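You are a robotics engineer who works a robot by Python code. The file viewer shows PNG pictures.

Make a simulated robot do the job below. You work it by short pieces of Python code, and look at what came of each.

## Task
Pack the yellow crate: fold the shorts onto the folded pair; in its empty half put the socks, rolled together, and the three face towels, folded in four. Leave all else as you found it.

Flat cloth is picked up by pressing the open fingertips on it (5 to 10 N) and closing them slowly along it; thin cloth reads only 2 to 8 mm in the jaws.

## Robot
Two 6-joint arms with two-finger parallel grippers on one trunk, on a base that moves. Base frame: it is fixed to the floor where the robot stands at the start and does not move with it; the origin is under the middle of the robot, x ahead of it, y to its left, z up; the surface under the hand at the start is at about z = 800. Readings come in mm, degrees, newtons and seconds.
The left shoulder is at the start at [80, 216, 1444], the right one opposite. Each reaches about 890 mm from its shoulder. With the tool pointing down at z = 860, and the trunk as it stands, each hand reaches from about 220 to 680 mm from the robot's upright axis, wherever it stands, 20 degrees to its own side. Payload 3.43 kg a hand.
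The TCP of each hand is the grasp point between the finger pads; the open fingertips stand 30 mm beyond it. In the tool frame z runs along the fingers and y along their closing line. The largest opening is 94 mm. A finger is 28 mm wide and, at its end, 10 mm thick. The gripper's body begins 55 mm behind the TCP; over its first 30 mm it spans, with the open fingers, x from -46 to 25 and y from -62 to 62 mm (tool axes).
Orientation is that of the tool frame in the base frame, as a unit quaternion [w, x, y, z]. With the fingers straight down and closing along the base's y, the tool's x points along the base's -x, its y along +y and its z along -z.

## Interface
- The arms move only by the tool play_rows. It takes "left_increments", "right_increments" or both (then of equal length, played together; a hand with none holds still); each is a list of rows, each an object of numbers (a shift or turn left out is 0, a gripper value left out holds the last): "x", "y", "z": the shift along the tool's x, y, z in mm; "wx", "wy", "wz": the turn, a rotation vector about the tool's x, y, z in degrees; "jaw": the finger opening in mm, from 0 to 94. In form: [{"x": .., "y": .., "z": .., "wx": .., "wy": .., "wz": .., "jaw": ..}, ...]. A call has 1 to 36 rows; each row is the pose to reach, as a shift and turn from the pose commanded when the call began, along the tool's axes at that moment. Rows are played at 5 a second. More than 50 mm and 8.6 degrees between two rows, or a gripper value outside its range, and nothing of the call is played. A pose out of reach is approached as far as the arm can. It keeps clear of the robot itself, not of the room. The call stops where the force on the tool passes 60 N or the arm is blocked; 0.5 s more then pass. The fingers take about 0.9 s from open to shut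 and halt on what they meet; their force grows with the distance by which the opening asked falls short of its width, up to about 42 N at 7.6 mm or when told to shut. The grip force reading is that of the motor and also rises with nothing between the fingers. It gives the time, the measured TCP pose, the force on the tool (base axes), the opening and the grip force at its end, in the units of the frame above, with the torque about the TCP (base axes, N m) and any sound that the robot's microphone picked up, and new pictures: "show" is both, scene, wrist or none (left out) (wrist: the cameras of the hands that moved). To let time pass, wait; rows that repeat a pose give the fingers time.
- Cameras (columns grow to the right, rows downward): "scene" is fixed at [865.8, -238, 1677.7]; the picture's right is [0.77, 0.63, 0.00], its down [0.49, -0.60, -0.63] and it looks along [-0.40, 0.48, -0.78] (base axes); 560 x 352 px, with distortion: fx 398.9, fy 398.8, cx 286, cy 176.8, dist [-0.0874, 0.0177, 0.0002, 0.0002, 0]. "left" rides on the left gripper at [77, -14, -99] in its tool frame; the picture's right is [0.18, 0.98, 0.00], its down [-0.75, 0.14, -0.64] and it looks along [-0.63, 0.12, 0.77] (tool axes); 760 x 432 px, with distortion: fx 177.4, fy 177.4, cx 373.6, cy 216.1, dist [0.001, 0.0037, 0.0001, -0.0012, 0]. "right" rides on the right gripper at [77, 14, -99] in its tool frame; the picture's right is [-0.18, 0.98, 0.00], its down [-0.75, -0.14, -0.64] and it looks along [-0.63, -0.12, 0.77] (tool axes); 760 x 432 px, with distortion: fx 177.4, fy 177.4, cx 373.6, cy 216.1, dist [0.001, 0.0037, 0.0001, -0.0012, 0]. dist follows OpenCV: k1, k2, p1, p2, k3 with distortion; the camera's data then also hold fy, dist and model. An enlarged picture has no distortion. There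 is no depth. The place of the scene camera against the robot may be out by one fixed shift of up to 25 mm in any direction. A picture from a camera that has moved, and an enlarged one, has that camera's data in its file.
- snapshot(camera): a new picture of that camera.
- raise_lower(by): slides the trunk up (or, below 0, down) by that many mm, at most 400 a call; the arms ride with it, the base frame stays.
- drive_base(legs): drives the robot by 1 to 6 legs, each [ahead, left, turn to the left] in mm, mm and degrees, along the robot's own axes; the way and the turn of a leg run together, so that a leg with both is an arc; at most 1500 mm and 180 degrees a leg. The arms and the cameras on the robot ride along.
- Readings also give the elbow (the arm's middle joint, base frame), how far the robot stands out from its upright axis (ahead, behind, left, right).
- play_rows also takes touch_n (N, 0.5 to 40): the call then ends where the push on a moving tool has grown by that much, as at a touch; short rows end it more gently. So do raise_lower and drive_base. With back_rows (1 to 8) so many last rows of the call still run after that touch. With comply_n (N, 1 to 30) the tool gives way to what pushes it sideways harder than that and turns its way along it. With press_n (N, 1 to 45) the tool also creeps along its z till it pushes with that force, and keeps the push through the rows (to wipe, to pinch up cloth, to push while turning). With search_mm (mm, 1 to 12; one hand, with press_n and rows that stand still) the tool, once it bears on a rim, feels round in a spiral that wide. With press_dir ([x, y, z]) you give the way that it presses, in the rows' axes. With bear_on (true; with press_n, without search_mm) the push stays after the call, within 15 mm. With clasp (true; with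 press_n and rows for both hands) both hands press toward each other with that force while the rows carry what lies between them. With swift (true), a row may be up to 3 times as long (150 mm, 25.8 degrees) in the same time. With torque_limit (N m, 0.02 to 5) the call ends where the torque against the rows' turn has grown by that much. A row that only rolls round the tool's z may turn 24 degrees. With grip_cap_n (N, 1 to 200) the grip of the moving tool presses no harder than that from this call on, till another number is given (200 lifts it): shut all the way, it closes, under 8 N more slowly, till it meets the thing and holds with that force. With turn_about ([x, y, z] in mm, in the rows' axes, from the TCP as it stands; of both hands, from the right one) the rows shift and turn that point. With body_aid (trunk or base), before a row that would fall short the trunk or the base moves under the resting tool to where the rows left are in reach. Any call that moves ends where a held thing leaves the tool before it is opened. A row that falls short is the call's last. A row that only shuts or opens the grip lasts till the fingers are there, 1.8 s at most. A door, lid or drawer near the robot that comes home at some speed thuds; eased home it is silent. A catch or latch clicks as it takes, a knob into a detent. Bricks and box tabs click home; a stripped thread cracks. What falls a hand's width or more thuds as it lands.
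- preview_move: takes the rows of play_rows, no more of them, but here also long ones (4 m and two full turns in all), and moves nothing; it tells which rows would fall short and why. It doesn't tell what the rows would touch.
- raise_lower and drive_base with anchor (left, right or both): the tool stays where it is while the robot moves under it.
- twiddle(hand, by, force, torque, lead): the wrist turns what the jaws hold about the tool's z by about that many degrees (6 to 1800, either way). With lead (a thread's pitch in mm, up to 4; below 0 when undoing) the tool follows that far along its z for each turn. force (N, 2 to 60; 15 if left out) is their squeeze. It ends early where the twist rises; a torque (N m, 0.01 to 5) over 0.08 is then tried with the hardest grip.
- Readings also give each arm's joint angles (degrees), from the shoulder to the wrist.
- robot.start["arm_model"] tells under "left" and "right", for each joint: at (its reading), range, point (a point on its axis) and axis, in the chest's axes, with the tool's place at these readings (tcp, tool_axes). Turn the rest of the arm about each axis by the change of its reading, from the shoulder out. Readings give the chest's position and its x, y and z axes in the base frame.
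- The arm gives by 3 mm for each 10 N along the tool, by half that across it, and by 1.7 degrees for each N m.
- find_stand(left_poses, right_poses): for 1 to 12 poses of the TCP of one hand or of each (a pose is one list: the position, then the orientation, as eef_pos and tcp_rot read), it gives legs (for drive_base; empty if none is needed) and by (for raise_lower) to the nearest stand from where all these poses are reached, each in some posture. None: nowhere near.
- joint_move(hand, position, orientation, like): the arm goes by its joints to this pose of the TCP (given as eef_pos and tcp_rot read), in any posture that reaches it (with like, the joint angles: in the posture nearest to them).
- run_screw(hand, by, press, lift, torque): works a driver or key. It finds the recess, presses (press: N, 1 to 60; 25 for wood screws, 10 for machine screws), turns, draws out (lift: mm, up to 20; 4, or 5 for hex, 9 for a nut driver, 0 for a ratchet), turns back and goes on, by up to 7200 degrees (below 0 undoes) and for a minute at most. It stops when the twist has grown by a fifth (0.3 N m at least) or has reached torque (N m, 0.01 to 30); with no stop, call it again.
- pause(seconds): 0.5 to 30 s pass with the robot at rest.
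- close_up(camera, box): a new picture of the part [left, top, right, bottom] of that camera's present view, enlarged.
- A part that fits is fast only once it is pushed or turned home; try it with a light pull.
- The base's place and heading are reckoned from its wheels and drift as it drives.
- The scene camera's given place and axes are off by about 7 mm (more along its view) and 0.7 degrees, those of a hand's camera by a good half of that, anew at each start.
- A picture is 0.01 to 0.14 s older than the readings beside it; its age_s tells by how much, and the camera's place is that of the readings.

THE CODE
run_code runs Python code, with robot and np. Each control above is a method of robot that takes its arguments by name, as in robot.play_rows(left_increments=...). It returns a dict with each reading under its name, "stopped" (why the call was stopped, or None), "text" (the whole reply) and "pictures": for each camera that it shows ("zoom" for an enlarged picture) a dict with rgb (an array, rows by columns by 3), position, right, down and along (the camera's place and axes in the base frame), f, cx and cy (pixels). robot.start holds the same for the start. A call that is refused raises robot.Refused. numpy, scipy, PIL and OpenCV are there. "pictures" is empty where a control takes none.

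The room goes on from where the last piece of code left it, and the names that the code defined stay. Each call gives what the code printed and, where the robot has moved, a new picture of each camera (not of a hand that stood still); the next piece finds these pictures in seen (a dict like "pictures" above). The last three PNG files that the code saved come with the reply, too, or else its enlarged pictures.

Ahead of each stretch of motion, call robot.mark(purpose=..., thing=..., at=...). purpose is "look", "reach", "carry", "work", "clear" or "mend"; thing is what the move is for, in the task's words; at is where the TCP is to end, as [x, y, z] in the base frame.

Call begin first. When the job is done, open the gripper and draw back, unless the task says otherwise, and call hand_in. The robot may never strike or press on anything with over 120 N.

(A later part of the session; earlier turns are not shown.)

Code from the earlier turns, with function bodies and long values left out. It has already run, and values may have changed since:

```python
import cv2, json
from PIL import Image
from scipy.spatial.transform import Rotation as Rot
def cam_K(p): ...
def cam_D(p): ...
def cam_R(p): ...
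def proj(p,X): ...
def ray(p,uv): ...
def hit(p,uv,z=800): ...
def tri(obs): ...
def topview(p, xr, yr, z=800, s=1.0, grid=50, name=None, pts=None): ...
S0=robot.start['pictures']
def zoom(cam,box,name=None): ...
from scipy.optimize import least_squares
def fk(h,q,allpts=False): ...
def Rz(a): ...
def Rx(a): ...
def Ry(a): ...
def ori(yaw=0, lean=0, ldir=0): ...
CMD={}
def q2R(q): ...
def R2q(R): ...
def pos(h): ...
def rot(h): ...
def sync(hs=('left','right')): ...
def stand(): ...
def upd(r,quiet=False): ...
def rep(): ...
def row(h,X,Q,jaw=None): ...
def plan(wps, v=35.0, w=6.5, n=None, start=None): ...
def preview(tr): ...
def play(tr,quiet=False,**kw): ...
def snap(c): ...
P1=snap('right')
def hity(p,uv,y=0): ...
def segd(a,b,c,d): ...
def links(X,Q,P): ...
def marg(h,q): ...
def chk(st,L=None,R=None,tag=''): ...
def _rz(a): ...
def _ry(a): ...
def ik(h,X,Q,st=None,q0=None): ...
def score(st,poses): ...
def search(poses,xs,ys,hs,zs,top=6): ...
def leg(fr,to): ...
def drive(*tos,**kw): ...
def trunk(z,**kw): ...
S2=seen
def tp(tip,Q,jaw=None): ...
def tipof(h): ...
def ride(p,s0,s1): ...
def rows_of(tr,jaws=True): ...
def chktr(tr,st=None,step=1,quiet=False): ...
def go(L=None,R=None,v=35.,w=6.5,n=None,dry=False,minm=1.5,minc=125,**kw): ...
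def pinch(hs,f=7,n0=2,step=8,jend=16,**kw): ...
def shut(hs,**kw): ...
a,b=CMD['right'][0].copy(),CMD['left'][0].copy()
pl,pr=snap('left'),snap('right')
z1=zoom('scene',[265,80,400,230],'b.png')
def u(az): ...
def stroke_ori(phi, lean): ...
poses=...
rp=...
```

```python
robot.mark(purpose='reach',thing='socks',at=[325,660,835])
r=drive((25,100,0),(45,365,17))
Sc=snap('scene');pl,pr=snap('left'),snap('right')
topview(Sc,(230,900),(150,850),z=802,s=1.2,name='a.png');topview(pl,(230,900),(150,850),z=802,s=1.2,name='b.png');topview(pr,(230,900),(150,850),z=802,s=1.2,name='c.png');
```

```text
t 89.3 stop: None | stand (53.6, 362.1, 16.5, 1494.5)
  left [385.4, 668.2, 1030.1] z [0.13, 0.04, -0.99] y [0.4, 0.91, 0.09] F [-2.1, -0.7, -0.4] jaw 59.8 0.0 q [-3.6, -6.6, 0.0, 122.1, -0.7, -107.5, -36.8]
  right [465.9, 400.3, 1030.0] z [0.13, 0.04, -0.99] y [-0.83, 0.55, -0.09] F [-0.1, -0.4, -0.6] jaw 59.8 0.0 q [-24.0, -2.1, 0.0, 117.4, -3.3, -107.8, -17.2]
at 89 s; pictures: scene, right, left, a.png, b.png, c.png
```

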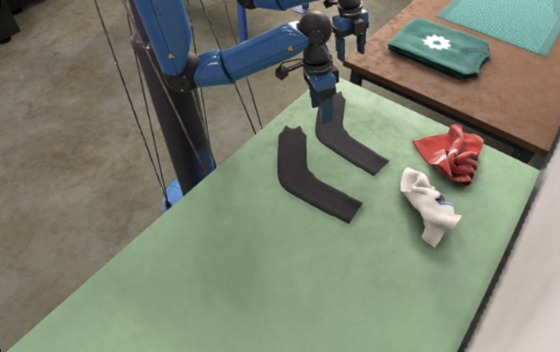

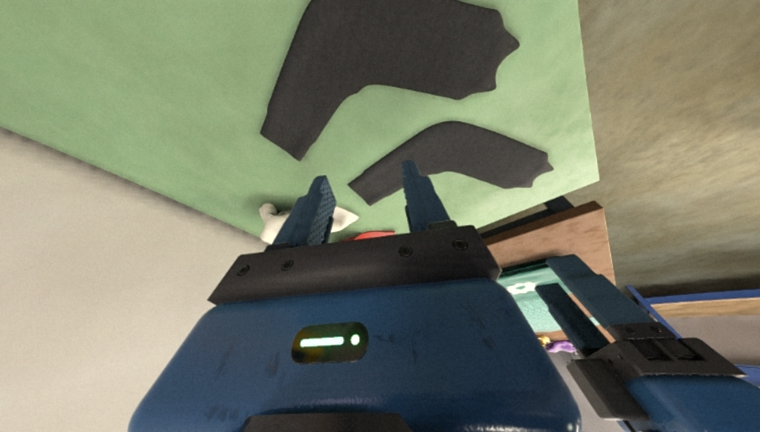

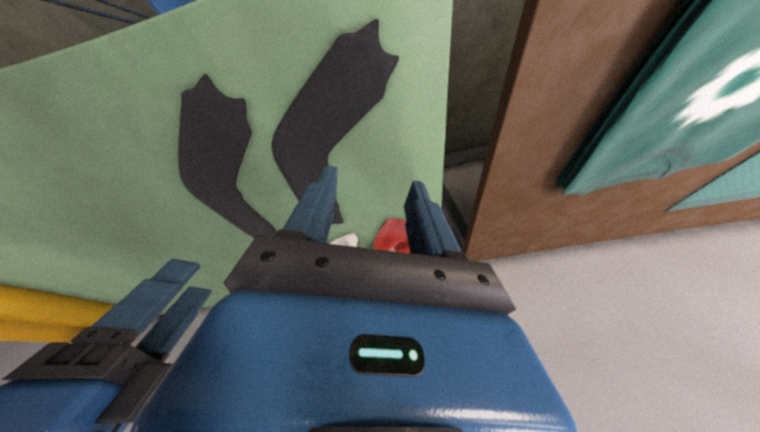

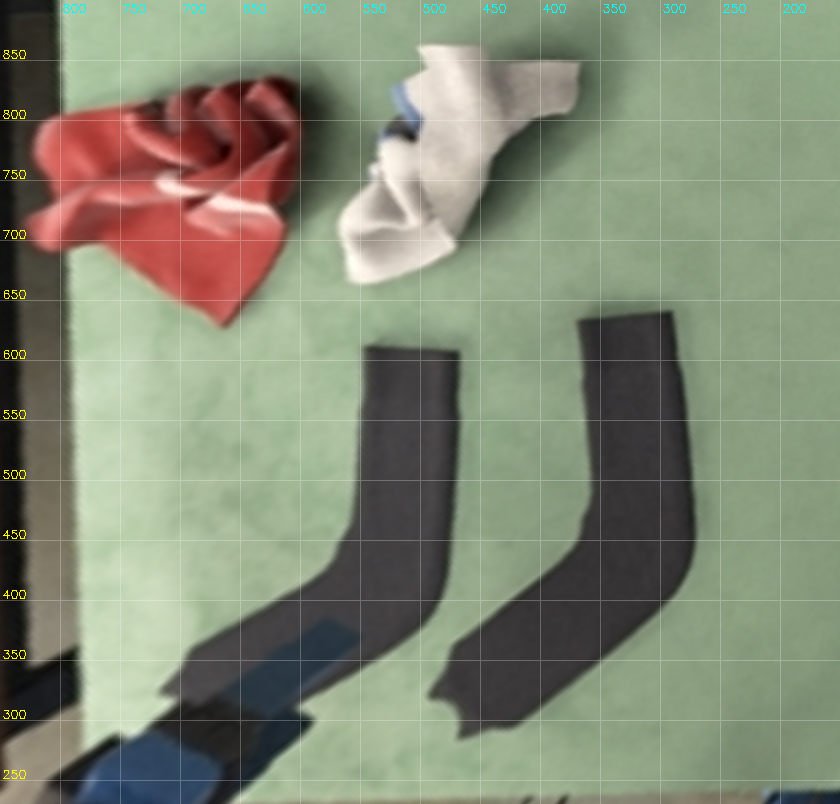

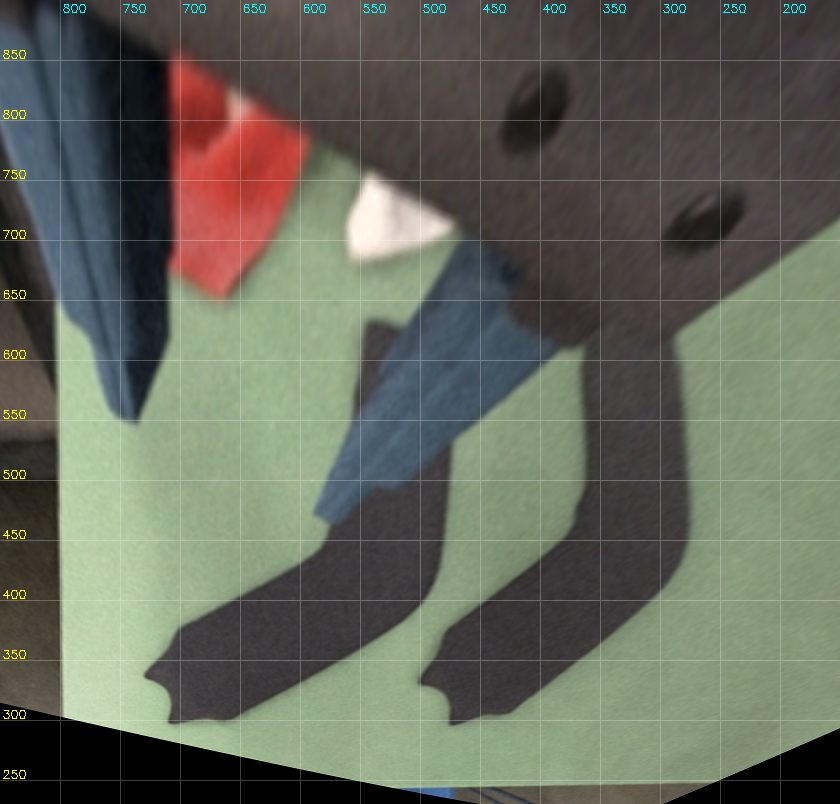

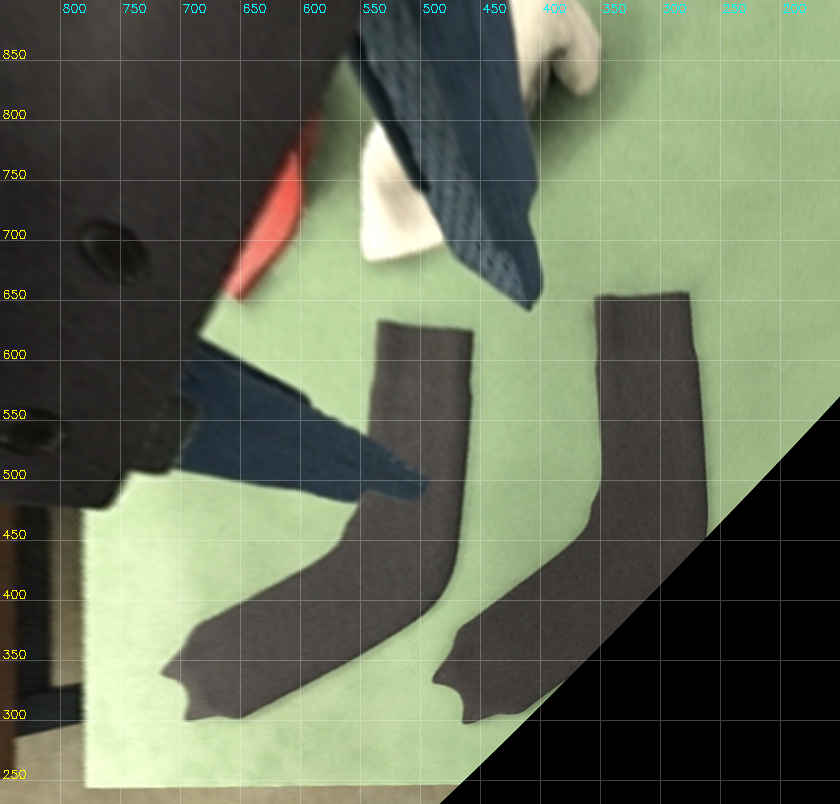

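```python
from scipy import ndimage as ndi
def green(rgb):
    f=cv2.GaussianBlur(rgb,(0,0),.7).astype(float);return (f[...,1]-(f[...,0]+f[...,2])/2)/(f.sum(2)/3+10)
def sdf(rgb,th=None):
    g=green(rgb);f=cv2.GaussianBlur(rgb,(0,0),.7).astype(float)
    d=f[...,1]-(f[...,0]+f[...,2])/2
    ref=np.median(d[(g>.1)&(f[...,0]>f[...,2]-8)&(f[...,1]>f[...,0]+8)])
    d=cv2.resize(d,None,fx=3,fy=3,interpolation=cv2.INTER_LINEAR);m=d>ref*.42
    return (ndi.distance_transform_edt(m)-ndi.distance_transform_edt(~m))/3,m
def adj(p,v):
    q=dict(p);R=cam_R(p);Rn=Rot.from_rotvec(np.radians(v[:3])).as_matrix()@R
    q['right'],q['down'],q['along']=Rn;q['position']=p['position']+R.T@v[3:6];return q
def drift(p,d,c):
    q=dict(p);Rr=Rz(d[2]);c=np.array([c[0],c[1],0.])
    for k in('right','down','along'): q[k]=Rr@p[k]
    q['position']=Rr@(p['position']-c)+c+[d[0],d[1],0];return q
def contour(p,region):
    s,m=sdf(p['rgb']);cs,_=cv2.findContours((~m).astype(np.uint8),cv2.RETR_LIST,cv2.CHAIN_APPROX_NONE)
    P=(np.concatenate(cs)[::6,0]+.5)/3-.5;X=hit(p,P,802);return P[region(X)]
sockP=contour(z1,lambda X:(X[:,0]>270)&(X[:,0]<646)&(X[:,1]>262)&(X[:,1]<730)&~((X[:,0]>620)&(X[:,1]>600)))[::3]
shP=contour(S2['scene'],lambda X:(X[:,0]>262)&(X[:,0]<700)&(X[:,1]>-385)&(X[:,1]<255)&(X[:,0]<760+X[:,1]*1.2))
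print(len(sockP),len(shP))
V=[('left',S0['left'],0,1),('right',S0['right'],0,1),('right',P1,0,1),('left',S2['left'],1,1),('right',S2['right'],1,1),('left',pl,2,0),('right',pr,2,0)]
SD=[sdf(v[1]['rgb'])[0] for v in V]
def hit_(p,uv,z):
    d=ray(p,uv);return p['position']+d*((z-p['position'][2])/d[:,2])[:,None]
def resid(x,show=False):
    Xs=hit_(adj(z1,x[:6]),sockP,802);Xh=hit_(adj(S2['scene'],x[:6]),shP,803);out=[]
    for (h,p,k,sh),s in zip(V,SD):
        q=adj(p,x[6:12] if h=='left' else x[12:18])
        if k: q=drift(q,x[15+3*k:18+3*k],(50,330))
        X=np.r_[Xs,Xh] if sh else Xs;uv=np.nan_to_num(proj(q,X),nan=-99)
        ins=(uv[:,0]>2)&(uv[:,0]<757)&(uv[:,1]>2)&(uv[:,1]<235)
        d=ndi.map_coordinates(s,[(uv[:,1]+.5)*3-.5,(uv[:,0]+.5)*3-.5],order=1,mode='nearest')
        d=np.where(ins,d,50);out.append(np.sign(d)*np.sqrt(d*d/(d*d+SIG**2))*1.0)
        if show: print(h,k,(np.abs(d)<1.5).sum(),(np.abs(d)<8).sum(),np.median(np.abs(d[np.abs(d)<8])).round(2))
    pr_=np.r_[x[:3]/.6,x[3:6]/12,x[6:9]/.35,x[9:12]/3,x[12:15]/.35,x[15:18]/3,x[18:24]/np.array([8,8,.7,15,15,1])]
    return np.r_[np.concatenate(out),pr_*.7]
x=np.zeros(24);x[21]=-13
for SIG in (10,5,3,2):
    x=least_squares(resid,x,x_scale=np.r_[[.3]*3,[3]*3,[.3]*3,[3]*3,[.3]*3,[3]*3,3,3,.3,3,3,.3],diff_step=None,max_nfev=40).x
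    print(SIG,np.round(x,2).tolist())
resid(x,True);
```

```text
187 211
10 [-0.28, -0.3, 0.02, -2.66, 2.86, -16.78, 0.12, 0.31, 0.34, -1.23, 0.56, -0.92, 0.1, -0.04, -0.12, 3.77, 3.66, -0.17, -0.64, -5.08, -0.27, -9.37, 2.65, 0.81]
5 [-0.35, -0.17, 0.02, 0.86, 3.9, -18.94, 0.18, 0.4, 0.34, 0.76, 0.1, -1.39, 0.09, 0.03, -0.06, 4.95, 4.98, -0.43, -0.84, -5.06, -0.31, -9.08, 2.12, 0.92]
3 [-0.38, -0.1, -0.01, 2.86, 4.25, -20.15, 0.2, 0.44, 0.32, 1.68, -0.02, -1.57, 0.1, 0.07, -0.04, 5.48, 5.55, -0.54, -1.07, -4.86, -0.36, -8.92, 1.96, 0.96]
2 [-0.38, -0.1, -0.01, 2.86, 4.25, -20.15, 0.2, 0.44, 0.32, 1.68, -0.02, -1.57, 0.1, 0.07, -0.04, 5.48, 5.55, -0.54, -1.07, -4.86, -0.36, -8.92, 1.96, 0.96]
left 0 146 156 0.4
right 0 120 131 0.5
right 0 52 53 0.29
left 1 95 114 0.84
right 1 113 117 0.57
left 2 148 161 0.44
right 2 164 168 0.44
at 89 s; pictures: none, as the robot has not moved
```

```python
CAL={'scene':x[:6].copy(),'left':x[6:12].copy(),'right':x[12:18].copy()}
DR=dict(d=x[21:24].copy(),c=(50,330))
def undrift(p):
    d,c=DR['d'],np.array([*DR['c'],0.]);q=dict(p);Rr=Rz(-d[2])
    for k in('right','down','along'): q[k]=Rr@p[k]
    q['position']=Rr@(p['position']-[d[0],d[1],0]-c)+c;return q
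def cal(p,c):
    q=adj(p,CAL[c]);return undrift(q) if c=='scene' else q
def snap(c): return cal(robot.snapshot(camera=c)['pictures'][c],c)
def zoom(cam,box,name=None):
    p=cal(robot.close_up(camera=cam,box=[int(b) for b in box])['pictures']['zoom'],cam)
    if name: Image.fromarray(p['rgb']).save(name)
    return p
topview(cal(z1,'scene'),(230,700),(220,780),z=802,s=1.8,name='a.png');topview(snap('right'),(230,700),(220,780),z=802,s=1.8,name='b.png');
```

```text
at 89 s; pictures: a.png, b.png
```

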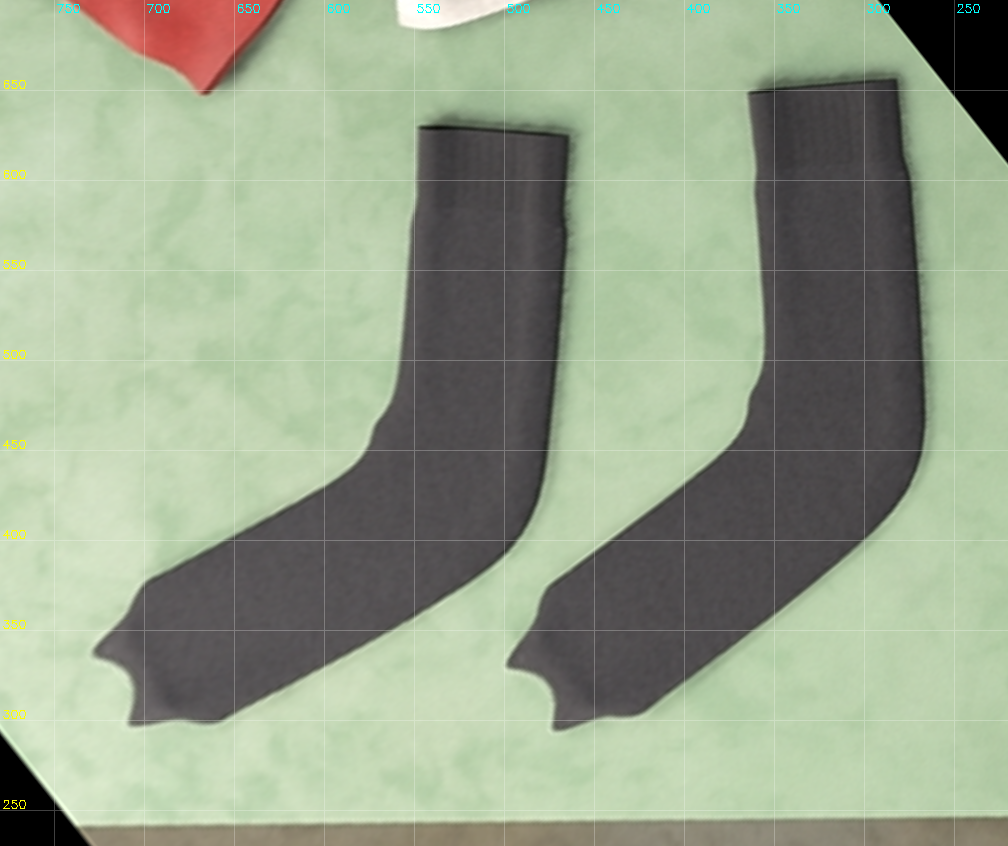

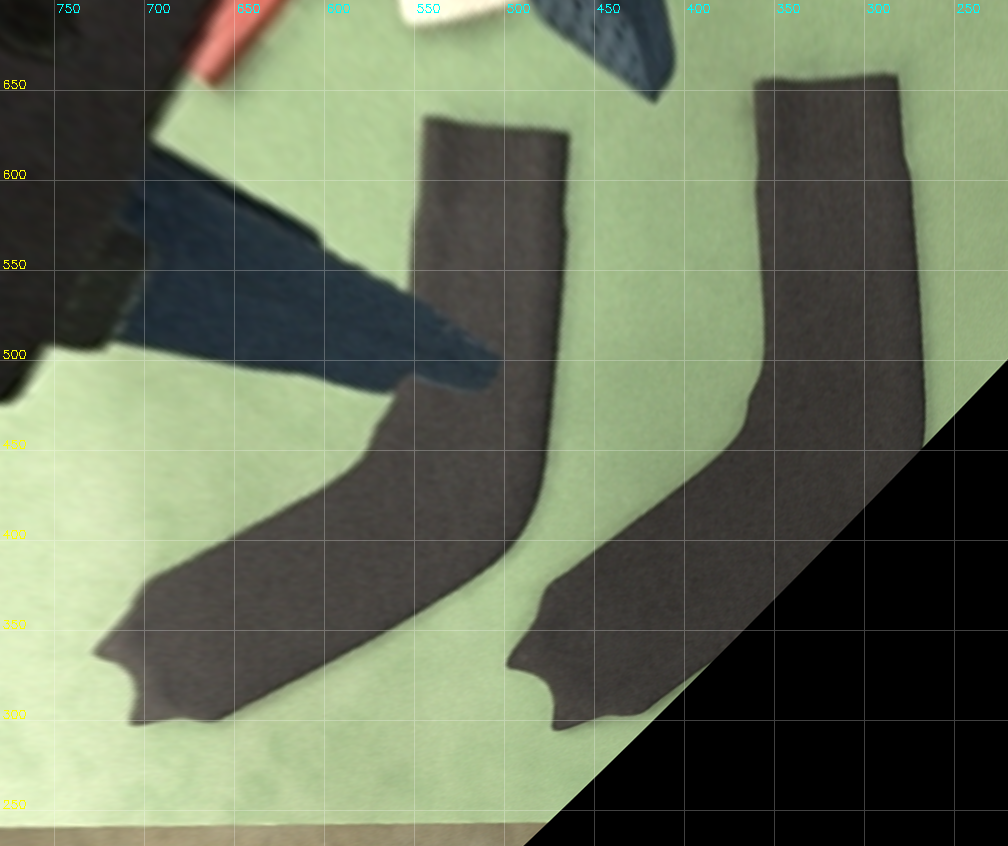

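```python
def pinch(hs,f=7,n0=2,step=8,jend=14,shift={},**kw):
    k={};nc=int(np.ceil(max(CMD[h][2]-jend for h in hs)/step))
    for h in hs:
        j0=CMD[h][2];d=CMD[h][1].T@np.array(shift.get(h,[0,0,0]),float)
        js=list(np.linspace(j0,jend,nc+1)[1:])+[0.,0.]
        fr=[0]+[min(1,(j0-j)/(j0-6)) for j in js[:-1]]
        k[h+'_increments']=[{} for _ in range(n0)]+[{'jaw':float(j),'x':float(d[0]*t),'y':float(d[1]*t),'z':float(d[2]*t)} for j,t in zip(js,fr)]
    r=robot.play_rows(press_n=f,**k,**kw);upd(r,True);sync(hs)
    for h in hs: CMD[h][2]=0.
    if r['stopped'] and 'left the tool' in r['stopped']:
        print(r['stopped']);r=shut(hs)
    else: rep()
    return r
T1=np.array([339,674,0.]);C1=np.array([595,507.5,0])
robot.mark(purpose='reach',thing='socks',at=[339,674,833])
trunk(1440)
r=go(L=[(T1+[5,0,900],ori(20),44),(T1+[0,0,838],ori(28))],R=[(C1+[-10,-10,900],ori(82),44),(C1+[0,0,838],ori(86.5))])
r=pinch(['left','right'],shift={'left':u(-62)*18,'right':-u(-3.5)*18})
zoom('left',[230,70,530,260],'a.png');zoom('right',[220,70,520,260],'b.png');
```

```text
t 90.6 stop: None | stand (53.7, 361.7, 16.5, 1439.9)
  left [385.7, 666.8, 976.2] z [0.13, 0.04, -0.99] y [0.4, 0.91, 0.09] F [-1.1, 0.3, -0.7] jaw 59.8 0.0 q [-3.6, -6.5, 0.0, 122.1, -0.7, -107.6, -36.9]
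  right [466.4, 398.4, 976.0] z [0.13, 0.04, -0.99] y [-0.83, 0.55, -0.09] F [0.6, -0.4, -0.5] jaw 59.8 0.1 q [-24.0, -2.1, 0.0, 117.4, -3.3, -107.9, -17.3]
N 11 margin(deg,joint,row) {'left': (6.5, 5, 2), 'right': (7.0, 5, 0)} clear (273, 2) elbow z 1076 max dq 9 q end {'left': [1, -11, 0, 102, 0, -90, 11], 'right': [-23, 31, 0, 46, 0, -77, -47]}
t 93.7 stop: None | stand (53.6, 361.7, 16.5, 1439.9)
  left [339.6, 673.6, 837.8] z [0.0, 0.01, -1.0] y [-0.47, 0.88, 0.01] F [-3.9, 0.2, 0.5] jaw 44.5 0.0 q [0.2, -11.3, 0.0, 101.7, -0.3, -90.4, 11.4]
  right [595.1, 507.1, 837.1] z [0.0, 0.0, -1.0] y [-1.0, 0.06, 0.0] F [-0.8, -1.1, -0.9] jaw 43.9 0.0 q [-22.6, 31.5, 0.0, 45.5, 0.1, -76.9, -47.3]
t 96.2 stop: None | stand (53.6, 361.7, 16.5, 1439.9)
  left [348.3, 659.1, 832.3] z [0.01, 0.0, -1.0] y [-0.47, 0.88, 0.0] F [-3.3, 2.6, 7.2] jaw 4.1 5.9 q [-2.9, -10.3, 0.0, 99.8, 0.0, -89.3, 14.3]
  right [578.2, 509.1, 832.8] z [0.01, -0.0, -1.0] y [-1.0, 0.06, -0.01] F [0.8, 0.6, 7.1] jaw 4.8 7.7 q [-24.1, 29.0, 0.0, 48.7, -0.3, -77.6, -46.0]
at 96 s; pictures: scene, right, left, a.png, b.png
```

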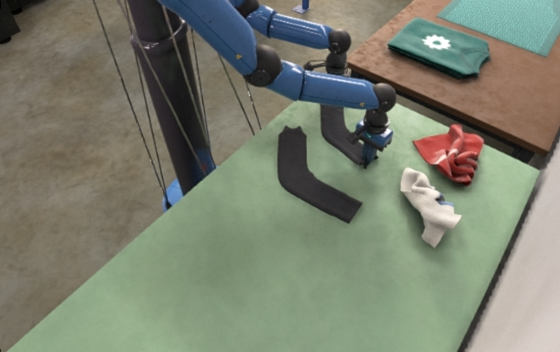

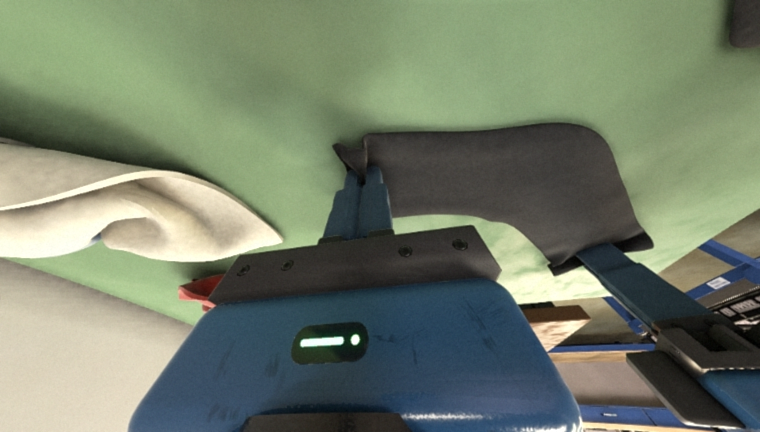

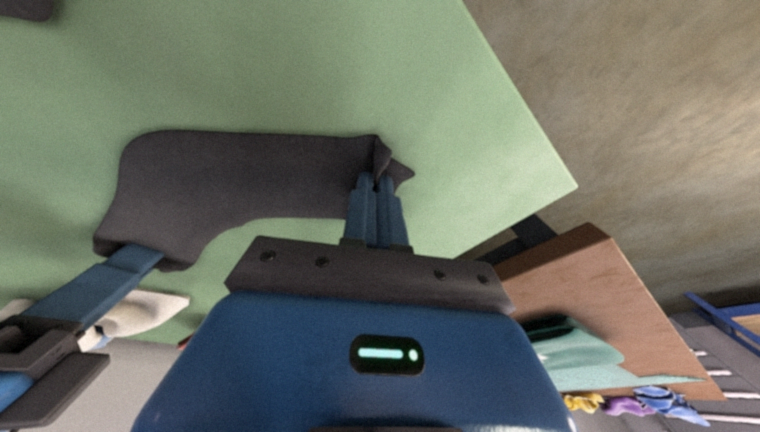

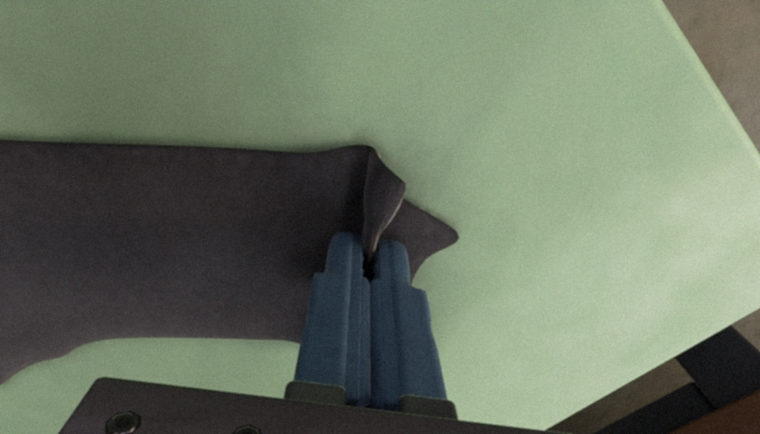

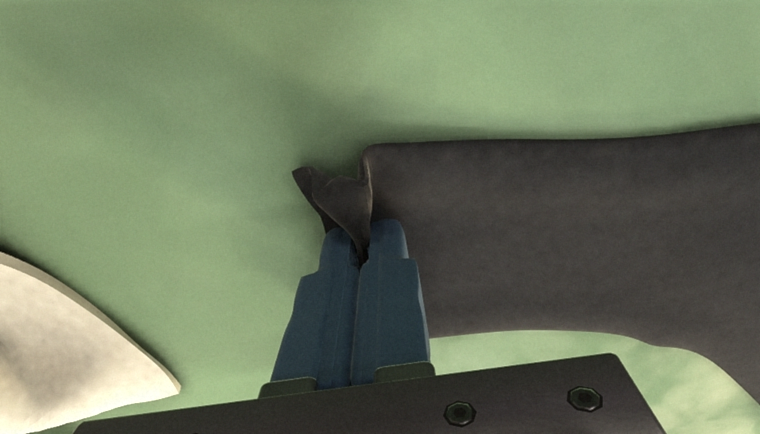

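```python
T2=np.array([349.5,432,0]);C2=np.array([602,319,0]);hd=u(-114)
robot.mark(purpose='carry',thing='socks',at=[350,432,838])
r=go(L=[(pos('left')+[0,-25,95],ori(29)),(T2+hd*40+[0,0,950],ori(36.5,0,0))],R=[(pos('right')+[0,-25,95],ori(88)),(C2+hd*40+[0,0,950],ori(95))],v=28)
pl,pr,Sc=snap('left'),snap('right'),snap('scene')
zs=zoom('scene',[220,100,400,240],'a.png')
```

```text
N 14 margin(deg,joint,row) {'left': (4.0, 5, 12), 'right': (6.3, 5, 13)} clear (174, 13) elbow z 1076 max dq 8 q end {'left': [-53, -3, 0, 114, 0, -111, 73], 'right': [2, 9, 0, 99, 0, -109, -80]}
t 99.7 stop: None | stand (53.6, 361.6, 16.5, 1439.9)
  left [333.9, 394.5, 948.0] z [-0.01, -0.0, -1.0] y [-0.59, 0.8, 0.0] F [-1.5, 0.7, -1.8] jaw 4.1 6.4 q [-52.8, -2.5, 0.0, 113.0, 0.3, -110.8, 72.9]
  right [584.2, 280.6, 945.1] z [-0.0, 0.0, -1.0] y [-1.0, -0.08, 0.0] F [-0.4, 0.5, -0.4] jaw 4.8 8.1 q [1.9, 9.1, 0.0, 98.8, 0.2, -107.9, -80.1]
at 100 s; pictures: scene, right, left, a.png
```

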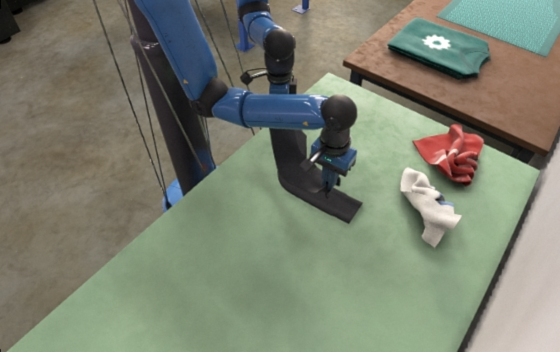

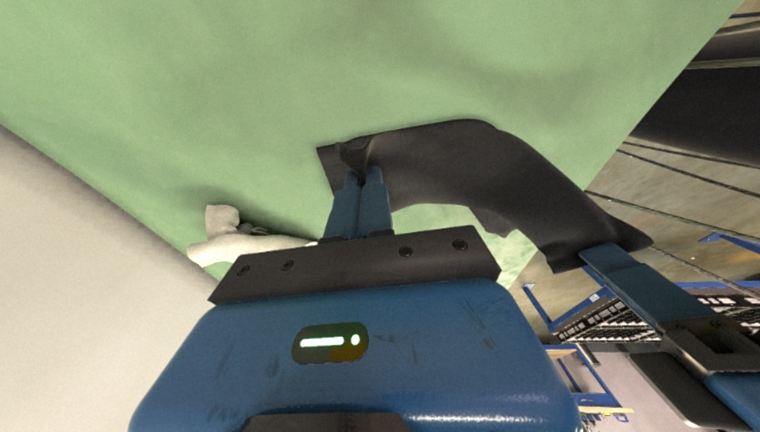

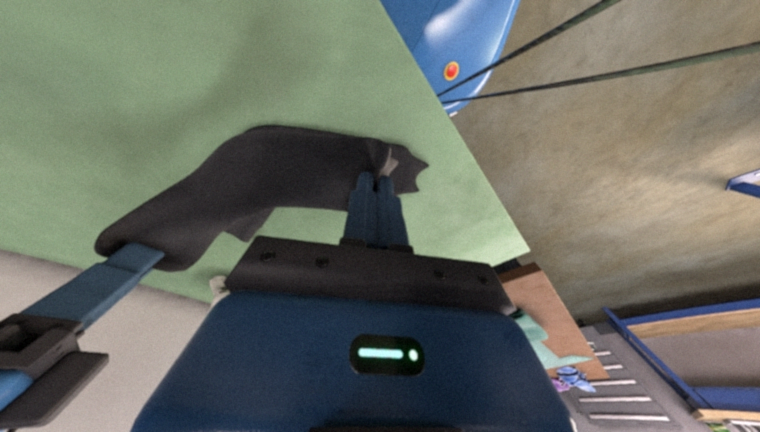

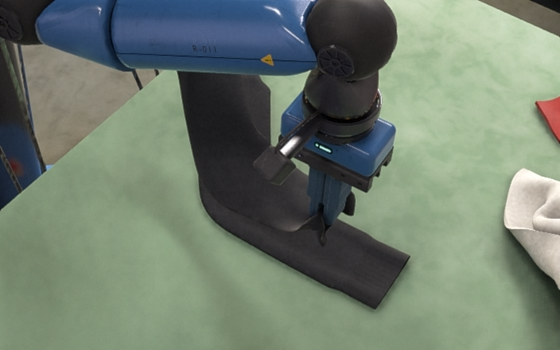

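```python
pp=[(33,915),(14,872),(0,837)]
r=go(L=[(T2+hd*o+[0,0,z],) for o,z in pp],R=[(C2+hd*o+[0,0,z],) for o,z in pp],v=18)
pl,pr=snap('left'),snap('right')
zs=zoom('scene',[220,100,400,240],'a.png')
topview(pl,(260,700),(220,560),z=805,s=1.8,name='b.png');topview(pr,(260,700),(220,560),z=805,s=1.8,name='c.png');
```

```text
N 9 margin(deg,joint,row) {'left': (5.2, 5, 0), 'right': (7.4, 5, 0)} clear (175, 0) elbow z 1076 max dq 4 q end {'left': [-46, -5, 0, 96, 0, -91, 66], 'right': [-3, 13, 0, 74, 0, -87, -76]}
t 102.1 stop: None | stand (53.6, 361.6, 16.5, 1440.1)
  left [349.4, 430.8, 835.8] z [-0.01, -0.0, -1.0] y [-0.59, 0.81, 0.0] F [-3.7, 0.4, 1.5] jaw 4.1 6.1 q [-45.8, -4.7, 0.0, 95.0, 0.4, -90.6, 65.8]
  right [600.0, 317.7, 835.2] z [-0.0, 0.0, -1.0] y [-1.0, -0.08, -0.0] F [-0.4, -1.6, 4.5] jaw 4.8 7.9 q [-2.4, 13.2, 0.0, 73.3, 0.1, -86.6, -75.9]
at 102 s; pictures: scene, right, left, a.png, b.png, c.png
```

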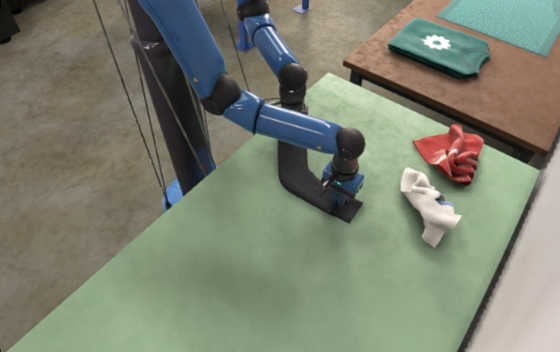

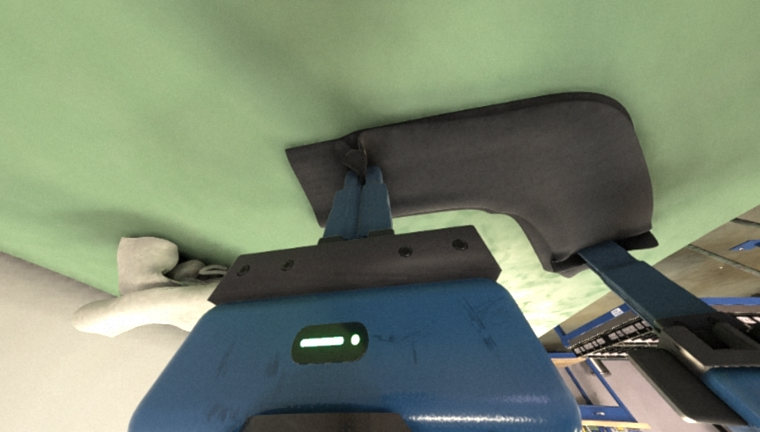

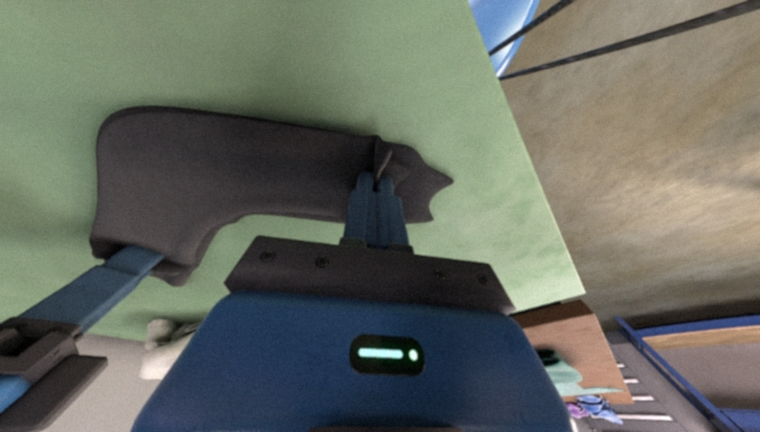

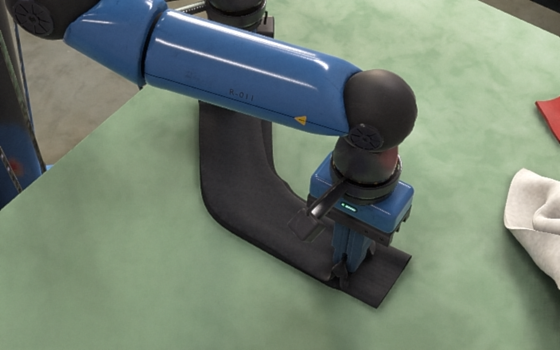

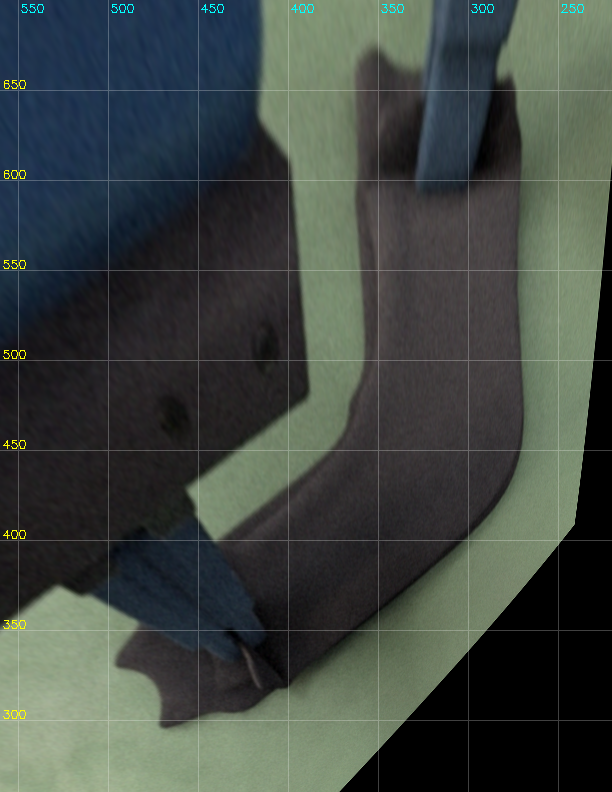

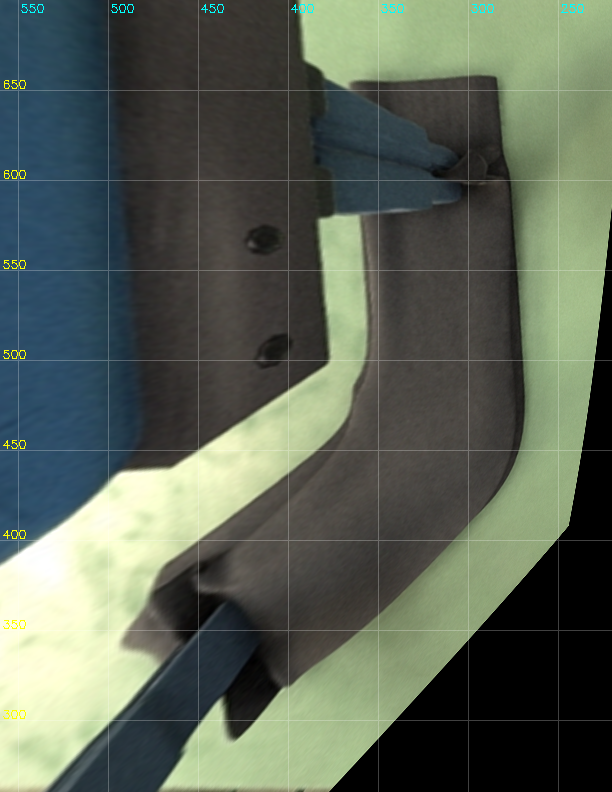

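```python
robot.mark(purpose='clear',thing='socks',at=[420,720,950])
a,b=CMD['right'][0].copy(),CMD['left'][0].copy()
go(L=[(b-u(-53)*18+[0,0,4],None,44)],R=[(a+u(4.5)*18+[0,0,4],None,44)],n=4,quiet=True)
robot.mark(purpose='reach',thing='socks',at=[340,445,900])
r=go(L=[(b-u(-53)*18+[0,10,60],ori(36),44),((380,640,935),ori(25),50),((420,760,945),ori(17),60)],R=[(a+u(4.5)*15+[0,0,60],ori(92),44),((500,350,920),ori(65),46),((345,440,900),ori(37),50)])
pr=snap('right');zs=zoom('scene',[220,100,400,240],'a.png')
topview(pr,(260,700),(220,560),z=806,s=1.8,name='c.png');
```

```text
N 14 margin(deg,joint,row) {'left': (5.8, 5, 10), 'right': (9.7, 5, 8)} clear (211, 0) elbow z 1076 max dq 12 q end {'left': [9, 6, 0, 102, 0, -109, -9], 'right': [-43, -8, 0, 110, 0, -102, 23]}
t 106.7 stop: None | stand (53.6, 361.7, 16.5, 1439.9)
  left [419.6, 759.8, 942.0] z [-0.0, -0.0, -1.0] y [-0.3, 0.96, -0.0] F [-2.0, -0.5, -0.5] jaw 59.2 0.0 q [9.2, 6.4, 0.0, 101.6, 0.1, -108.2, -8.3]
  right [343.1, 439.4, 897.0] z [-0.01, 0.0, -1.0] y [-0.6, 0.8, 0.01] F [-0.1, -1.0, -1.2] jaw 50.3 0.1 q [-43.0, -8.3, 0.0, 109.6, 0.3, -101.3, 22.6]
at 107 s; pictures: scene, right, left, a.png, c.png
```

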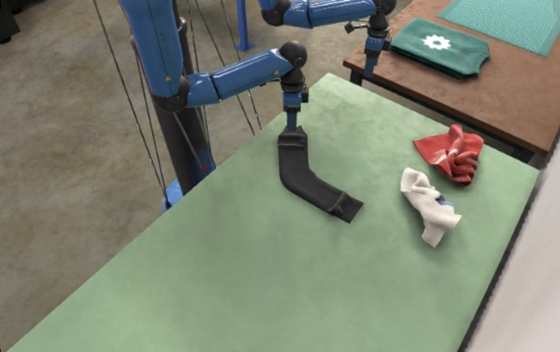

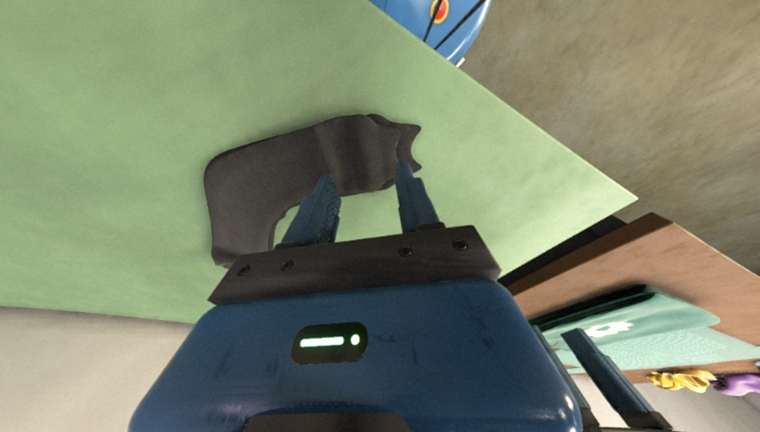

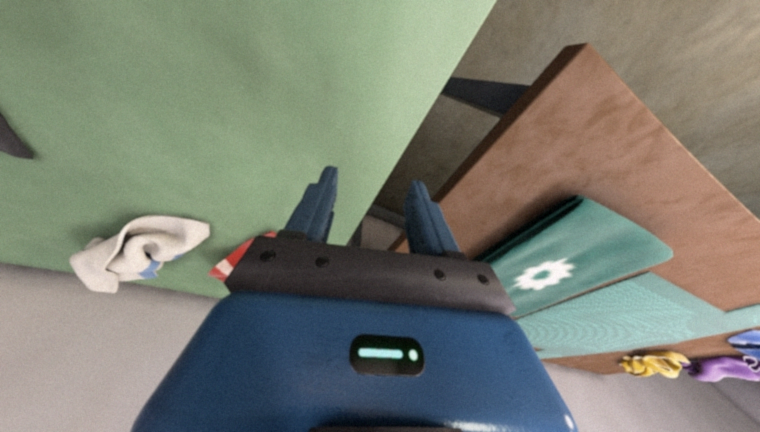

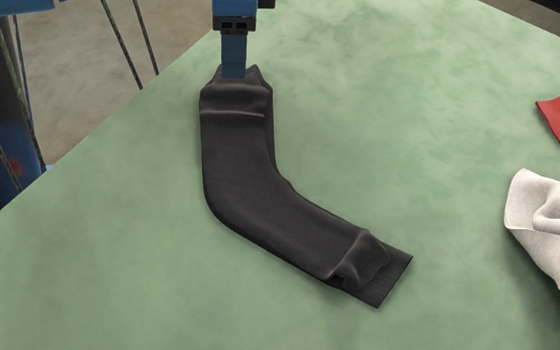

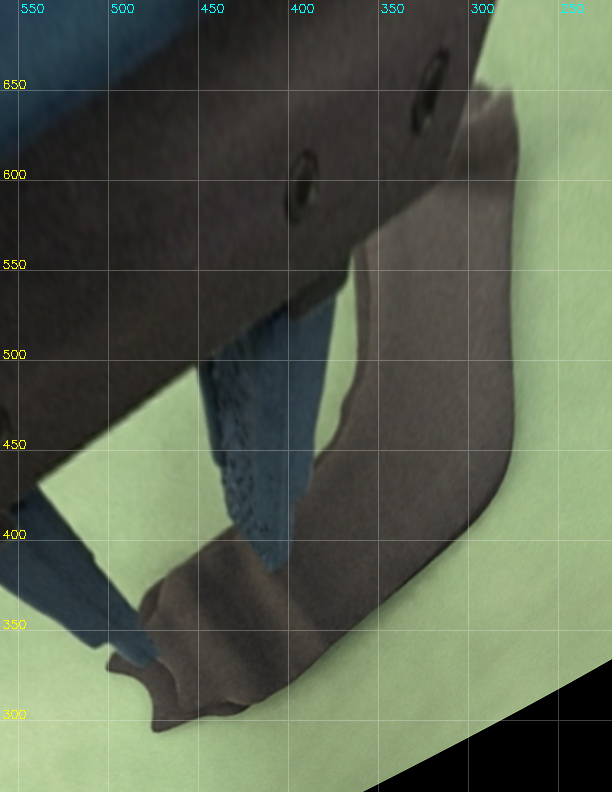

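```python
zw=zoom('left',[55,190,225,305],'a.png');zt=zoom('left',[600,310,760,400],'b.png');zoom('right',[290,90,450,210],'c.png');
```

```text
at 107 s; pictures: a.png, b.png, c.png
```

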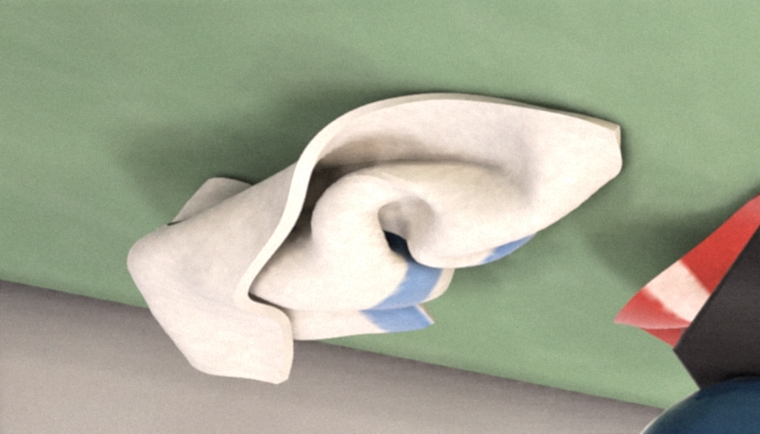

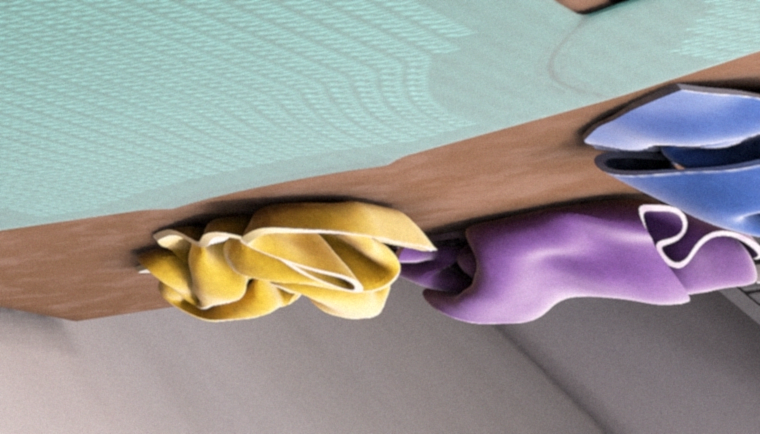

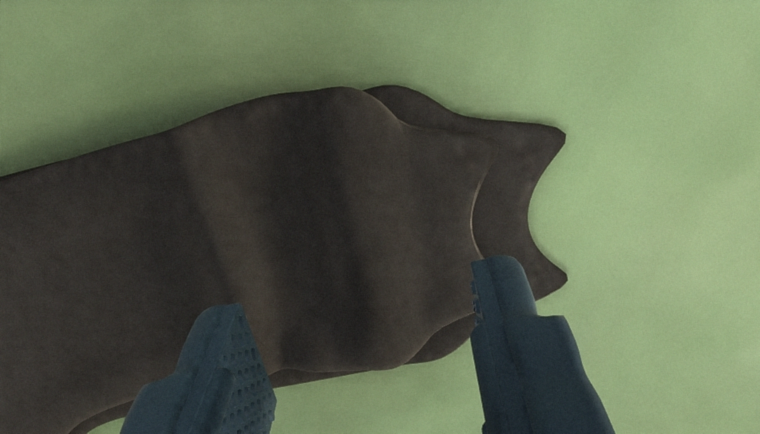

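```python
for z in (720,760,800): print(z,hit(zt,[(140,270),(435,250),(400,260),(755,280),(585,142),(78,320)],z).tolist())
# side table corner height from two views
print(tri([(snap('left'),(586,45)),(snap('scene'),(343,61))]))
zoom('left',[620,340,700,390],'a.png');zoom('left',[680,320,760,390],'b.png');zoom('scene',[405,115,495,195],'c.png');
```

```text
720 [[969.1, 3010.2, 720.0], [711.4, 3212.3, 720.0], [756.3, 3248.6, 720.0], [541.3, 3852.2, 720.0], [470.7, 2722.2, 720.0], [1195.3, 3362.0, 720.0]]
760 [[892.3, 2727.2, 760.0], [666.5, 2904.2, 760.0], [705.8, 2936.1, 760.0], [517.4, 3465.0, 760.0], [455.6, 2474.8, 760.0], [1090.5, 3035.4, 760.0]]
800 [[815.5, 2444.2, 800.0], [621.6, 2596.2, 800.0], [655.4, 2623.5, 800.0], [493.6, 3077.7, 800.0], [440.5, 2227.5, 800.0], [985.8, 2708.9, 800.0]]
(array([234.3, 906.1, 787.4]), [0.6, 0.6])
at 107 s; pictures: a.png, b.png, c.png
```

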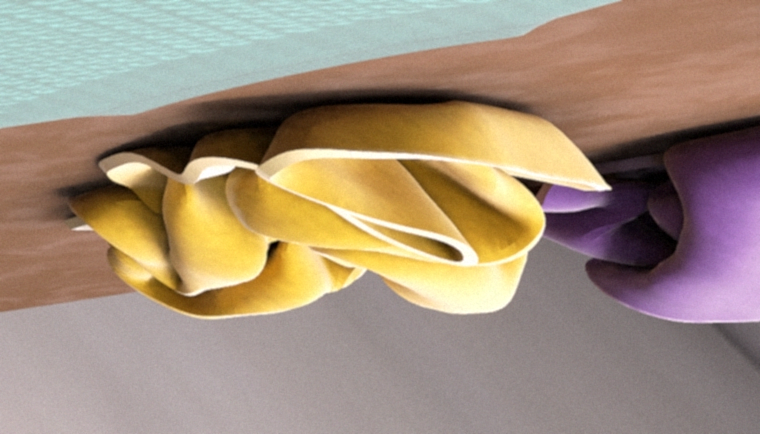

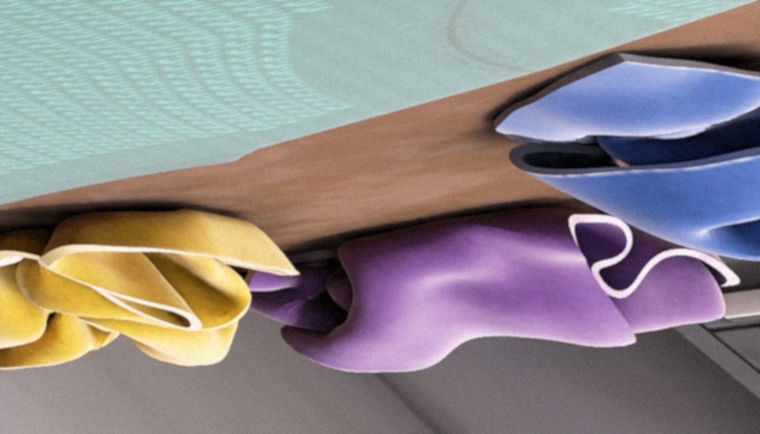

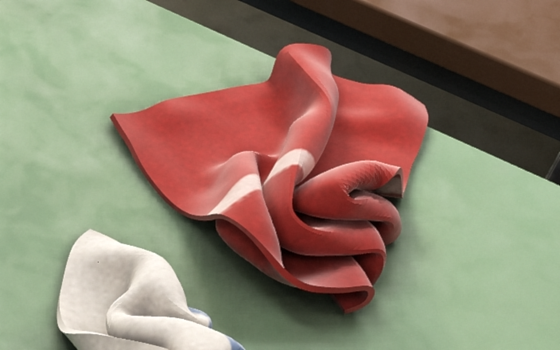

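```python
N0=np.array([317,475,0.]);ph=-53
def sp(s,z,o=0): return N0+u(ph)*s+u(ph+90)*o+[0,0,z]
Q0=ori(ph,15,ph)
robot.mark(purpose='reach',thing='socks',at=sp(27,835).round().tolist())
r=go(R=[tp(sp(25,845),ori(ph+15,10,ph),46),tp(sp(27,811),Q0,46)],w=7.5)
r=pinch(['right'],f=8)
zoom('right',[250,70,490,260],'a.png');zs=zoom('scene',[240,90,360,190],'b.png')
```

```text
N 14 margin(deg,joint,row) {'right': (13.0, 5, 10)} clear (190, 13) elbow z 1076 max dq 9 q end {'right': [-56, -2, 0, 92, -12, -98, 124]}
t 110.1 stop: None | stand (53.6, 361.7, 16.5, 1439.9)
  left [419.8, 759.6, 941.4] z [-0.0, -0.0, -1.0] y [-0.3, 0.96, 0.0] F [-1.7, -0.7, -0.5] jaw 59.2 0.2 q [9.1, 6.4, 0.0, 101.6, 0.0, -108.1, -8.3]
  right [326.5, 459.1, 837.1] z [0.15, -0.2, -0.97] y [0.8, 0.6, 0.0] F [-0.4, -0.9, 0.7] jaw 44.2 0.0 q [-55.5, -2.3, 0.0, 91.6, -12.1, -97.7, 124.5]
t 117.9 stop: None | stand (53.7, 361.7, 16.5, 1439.9)
  left [419.5, 759.6, 941.7] z [-0.0, -0.0, -1.0] y [-0.3, 0.96, 0.0] F [-2.3, -0.4, 0.5] jaw 59.2 0.1 q [9.1, 6.4, 0.0, 101.6, 0.0, -108.1, -8.3]
  right [327.7, 459.9, 835.4] z [0.16, -0.2, -0.97] y [0.8, 0.6, 0.01] F [1.0, 0.1, 9.9] jaw 6.5 11.9 q [-55.4, -2.1, 0.0, 91.1, -12.3, -97.1, 124.5]
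at 118 s; pictures: scene, right, a.png, b.png
```

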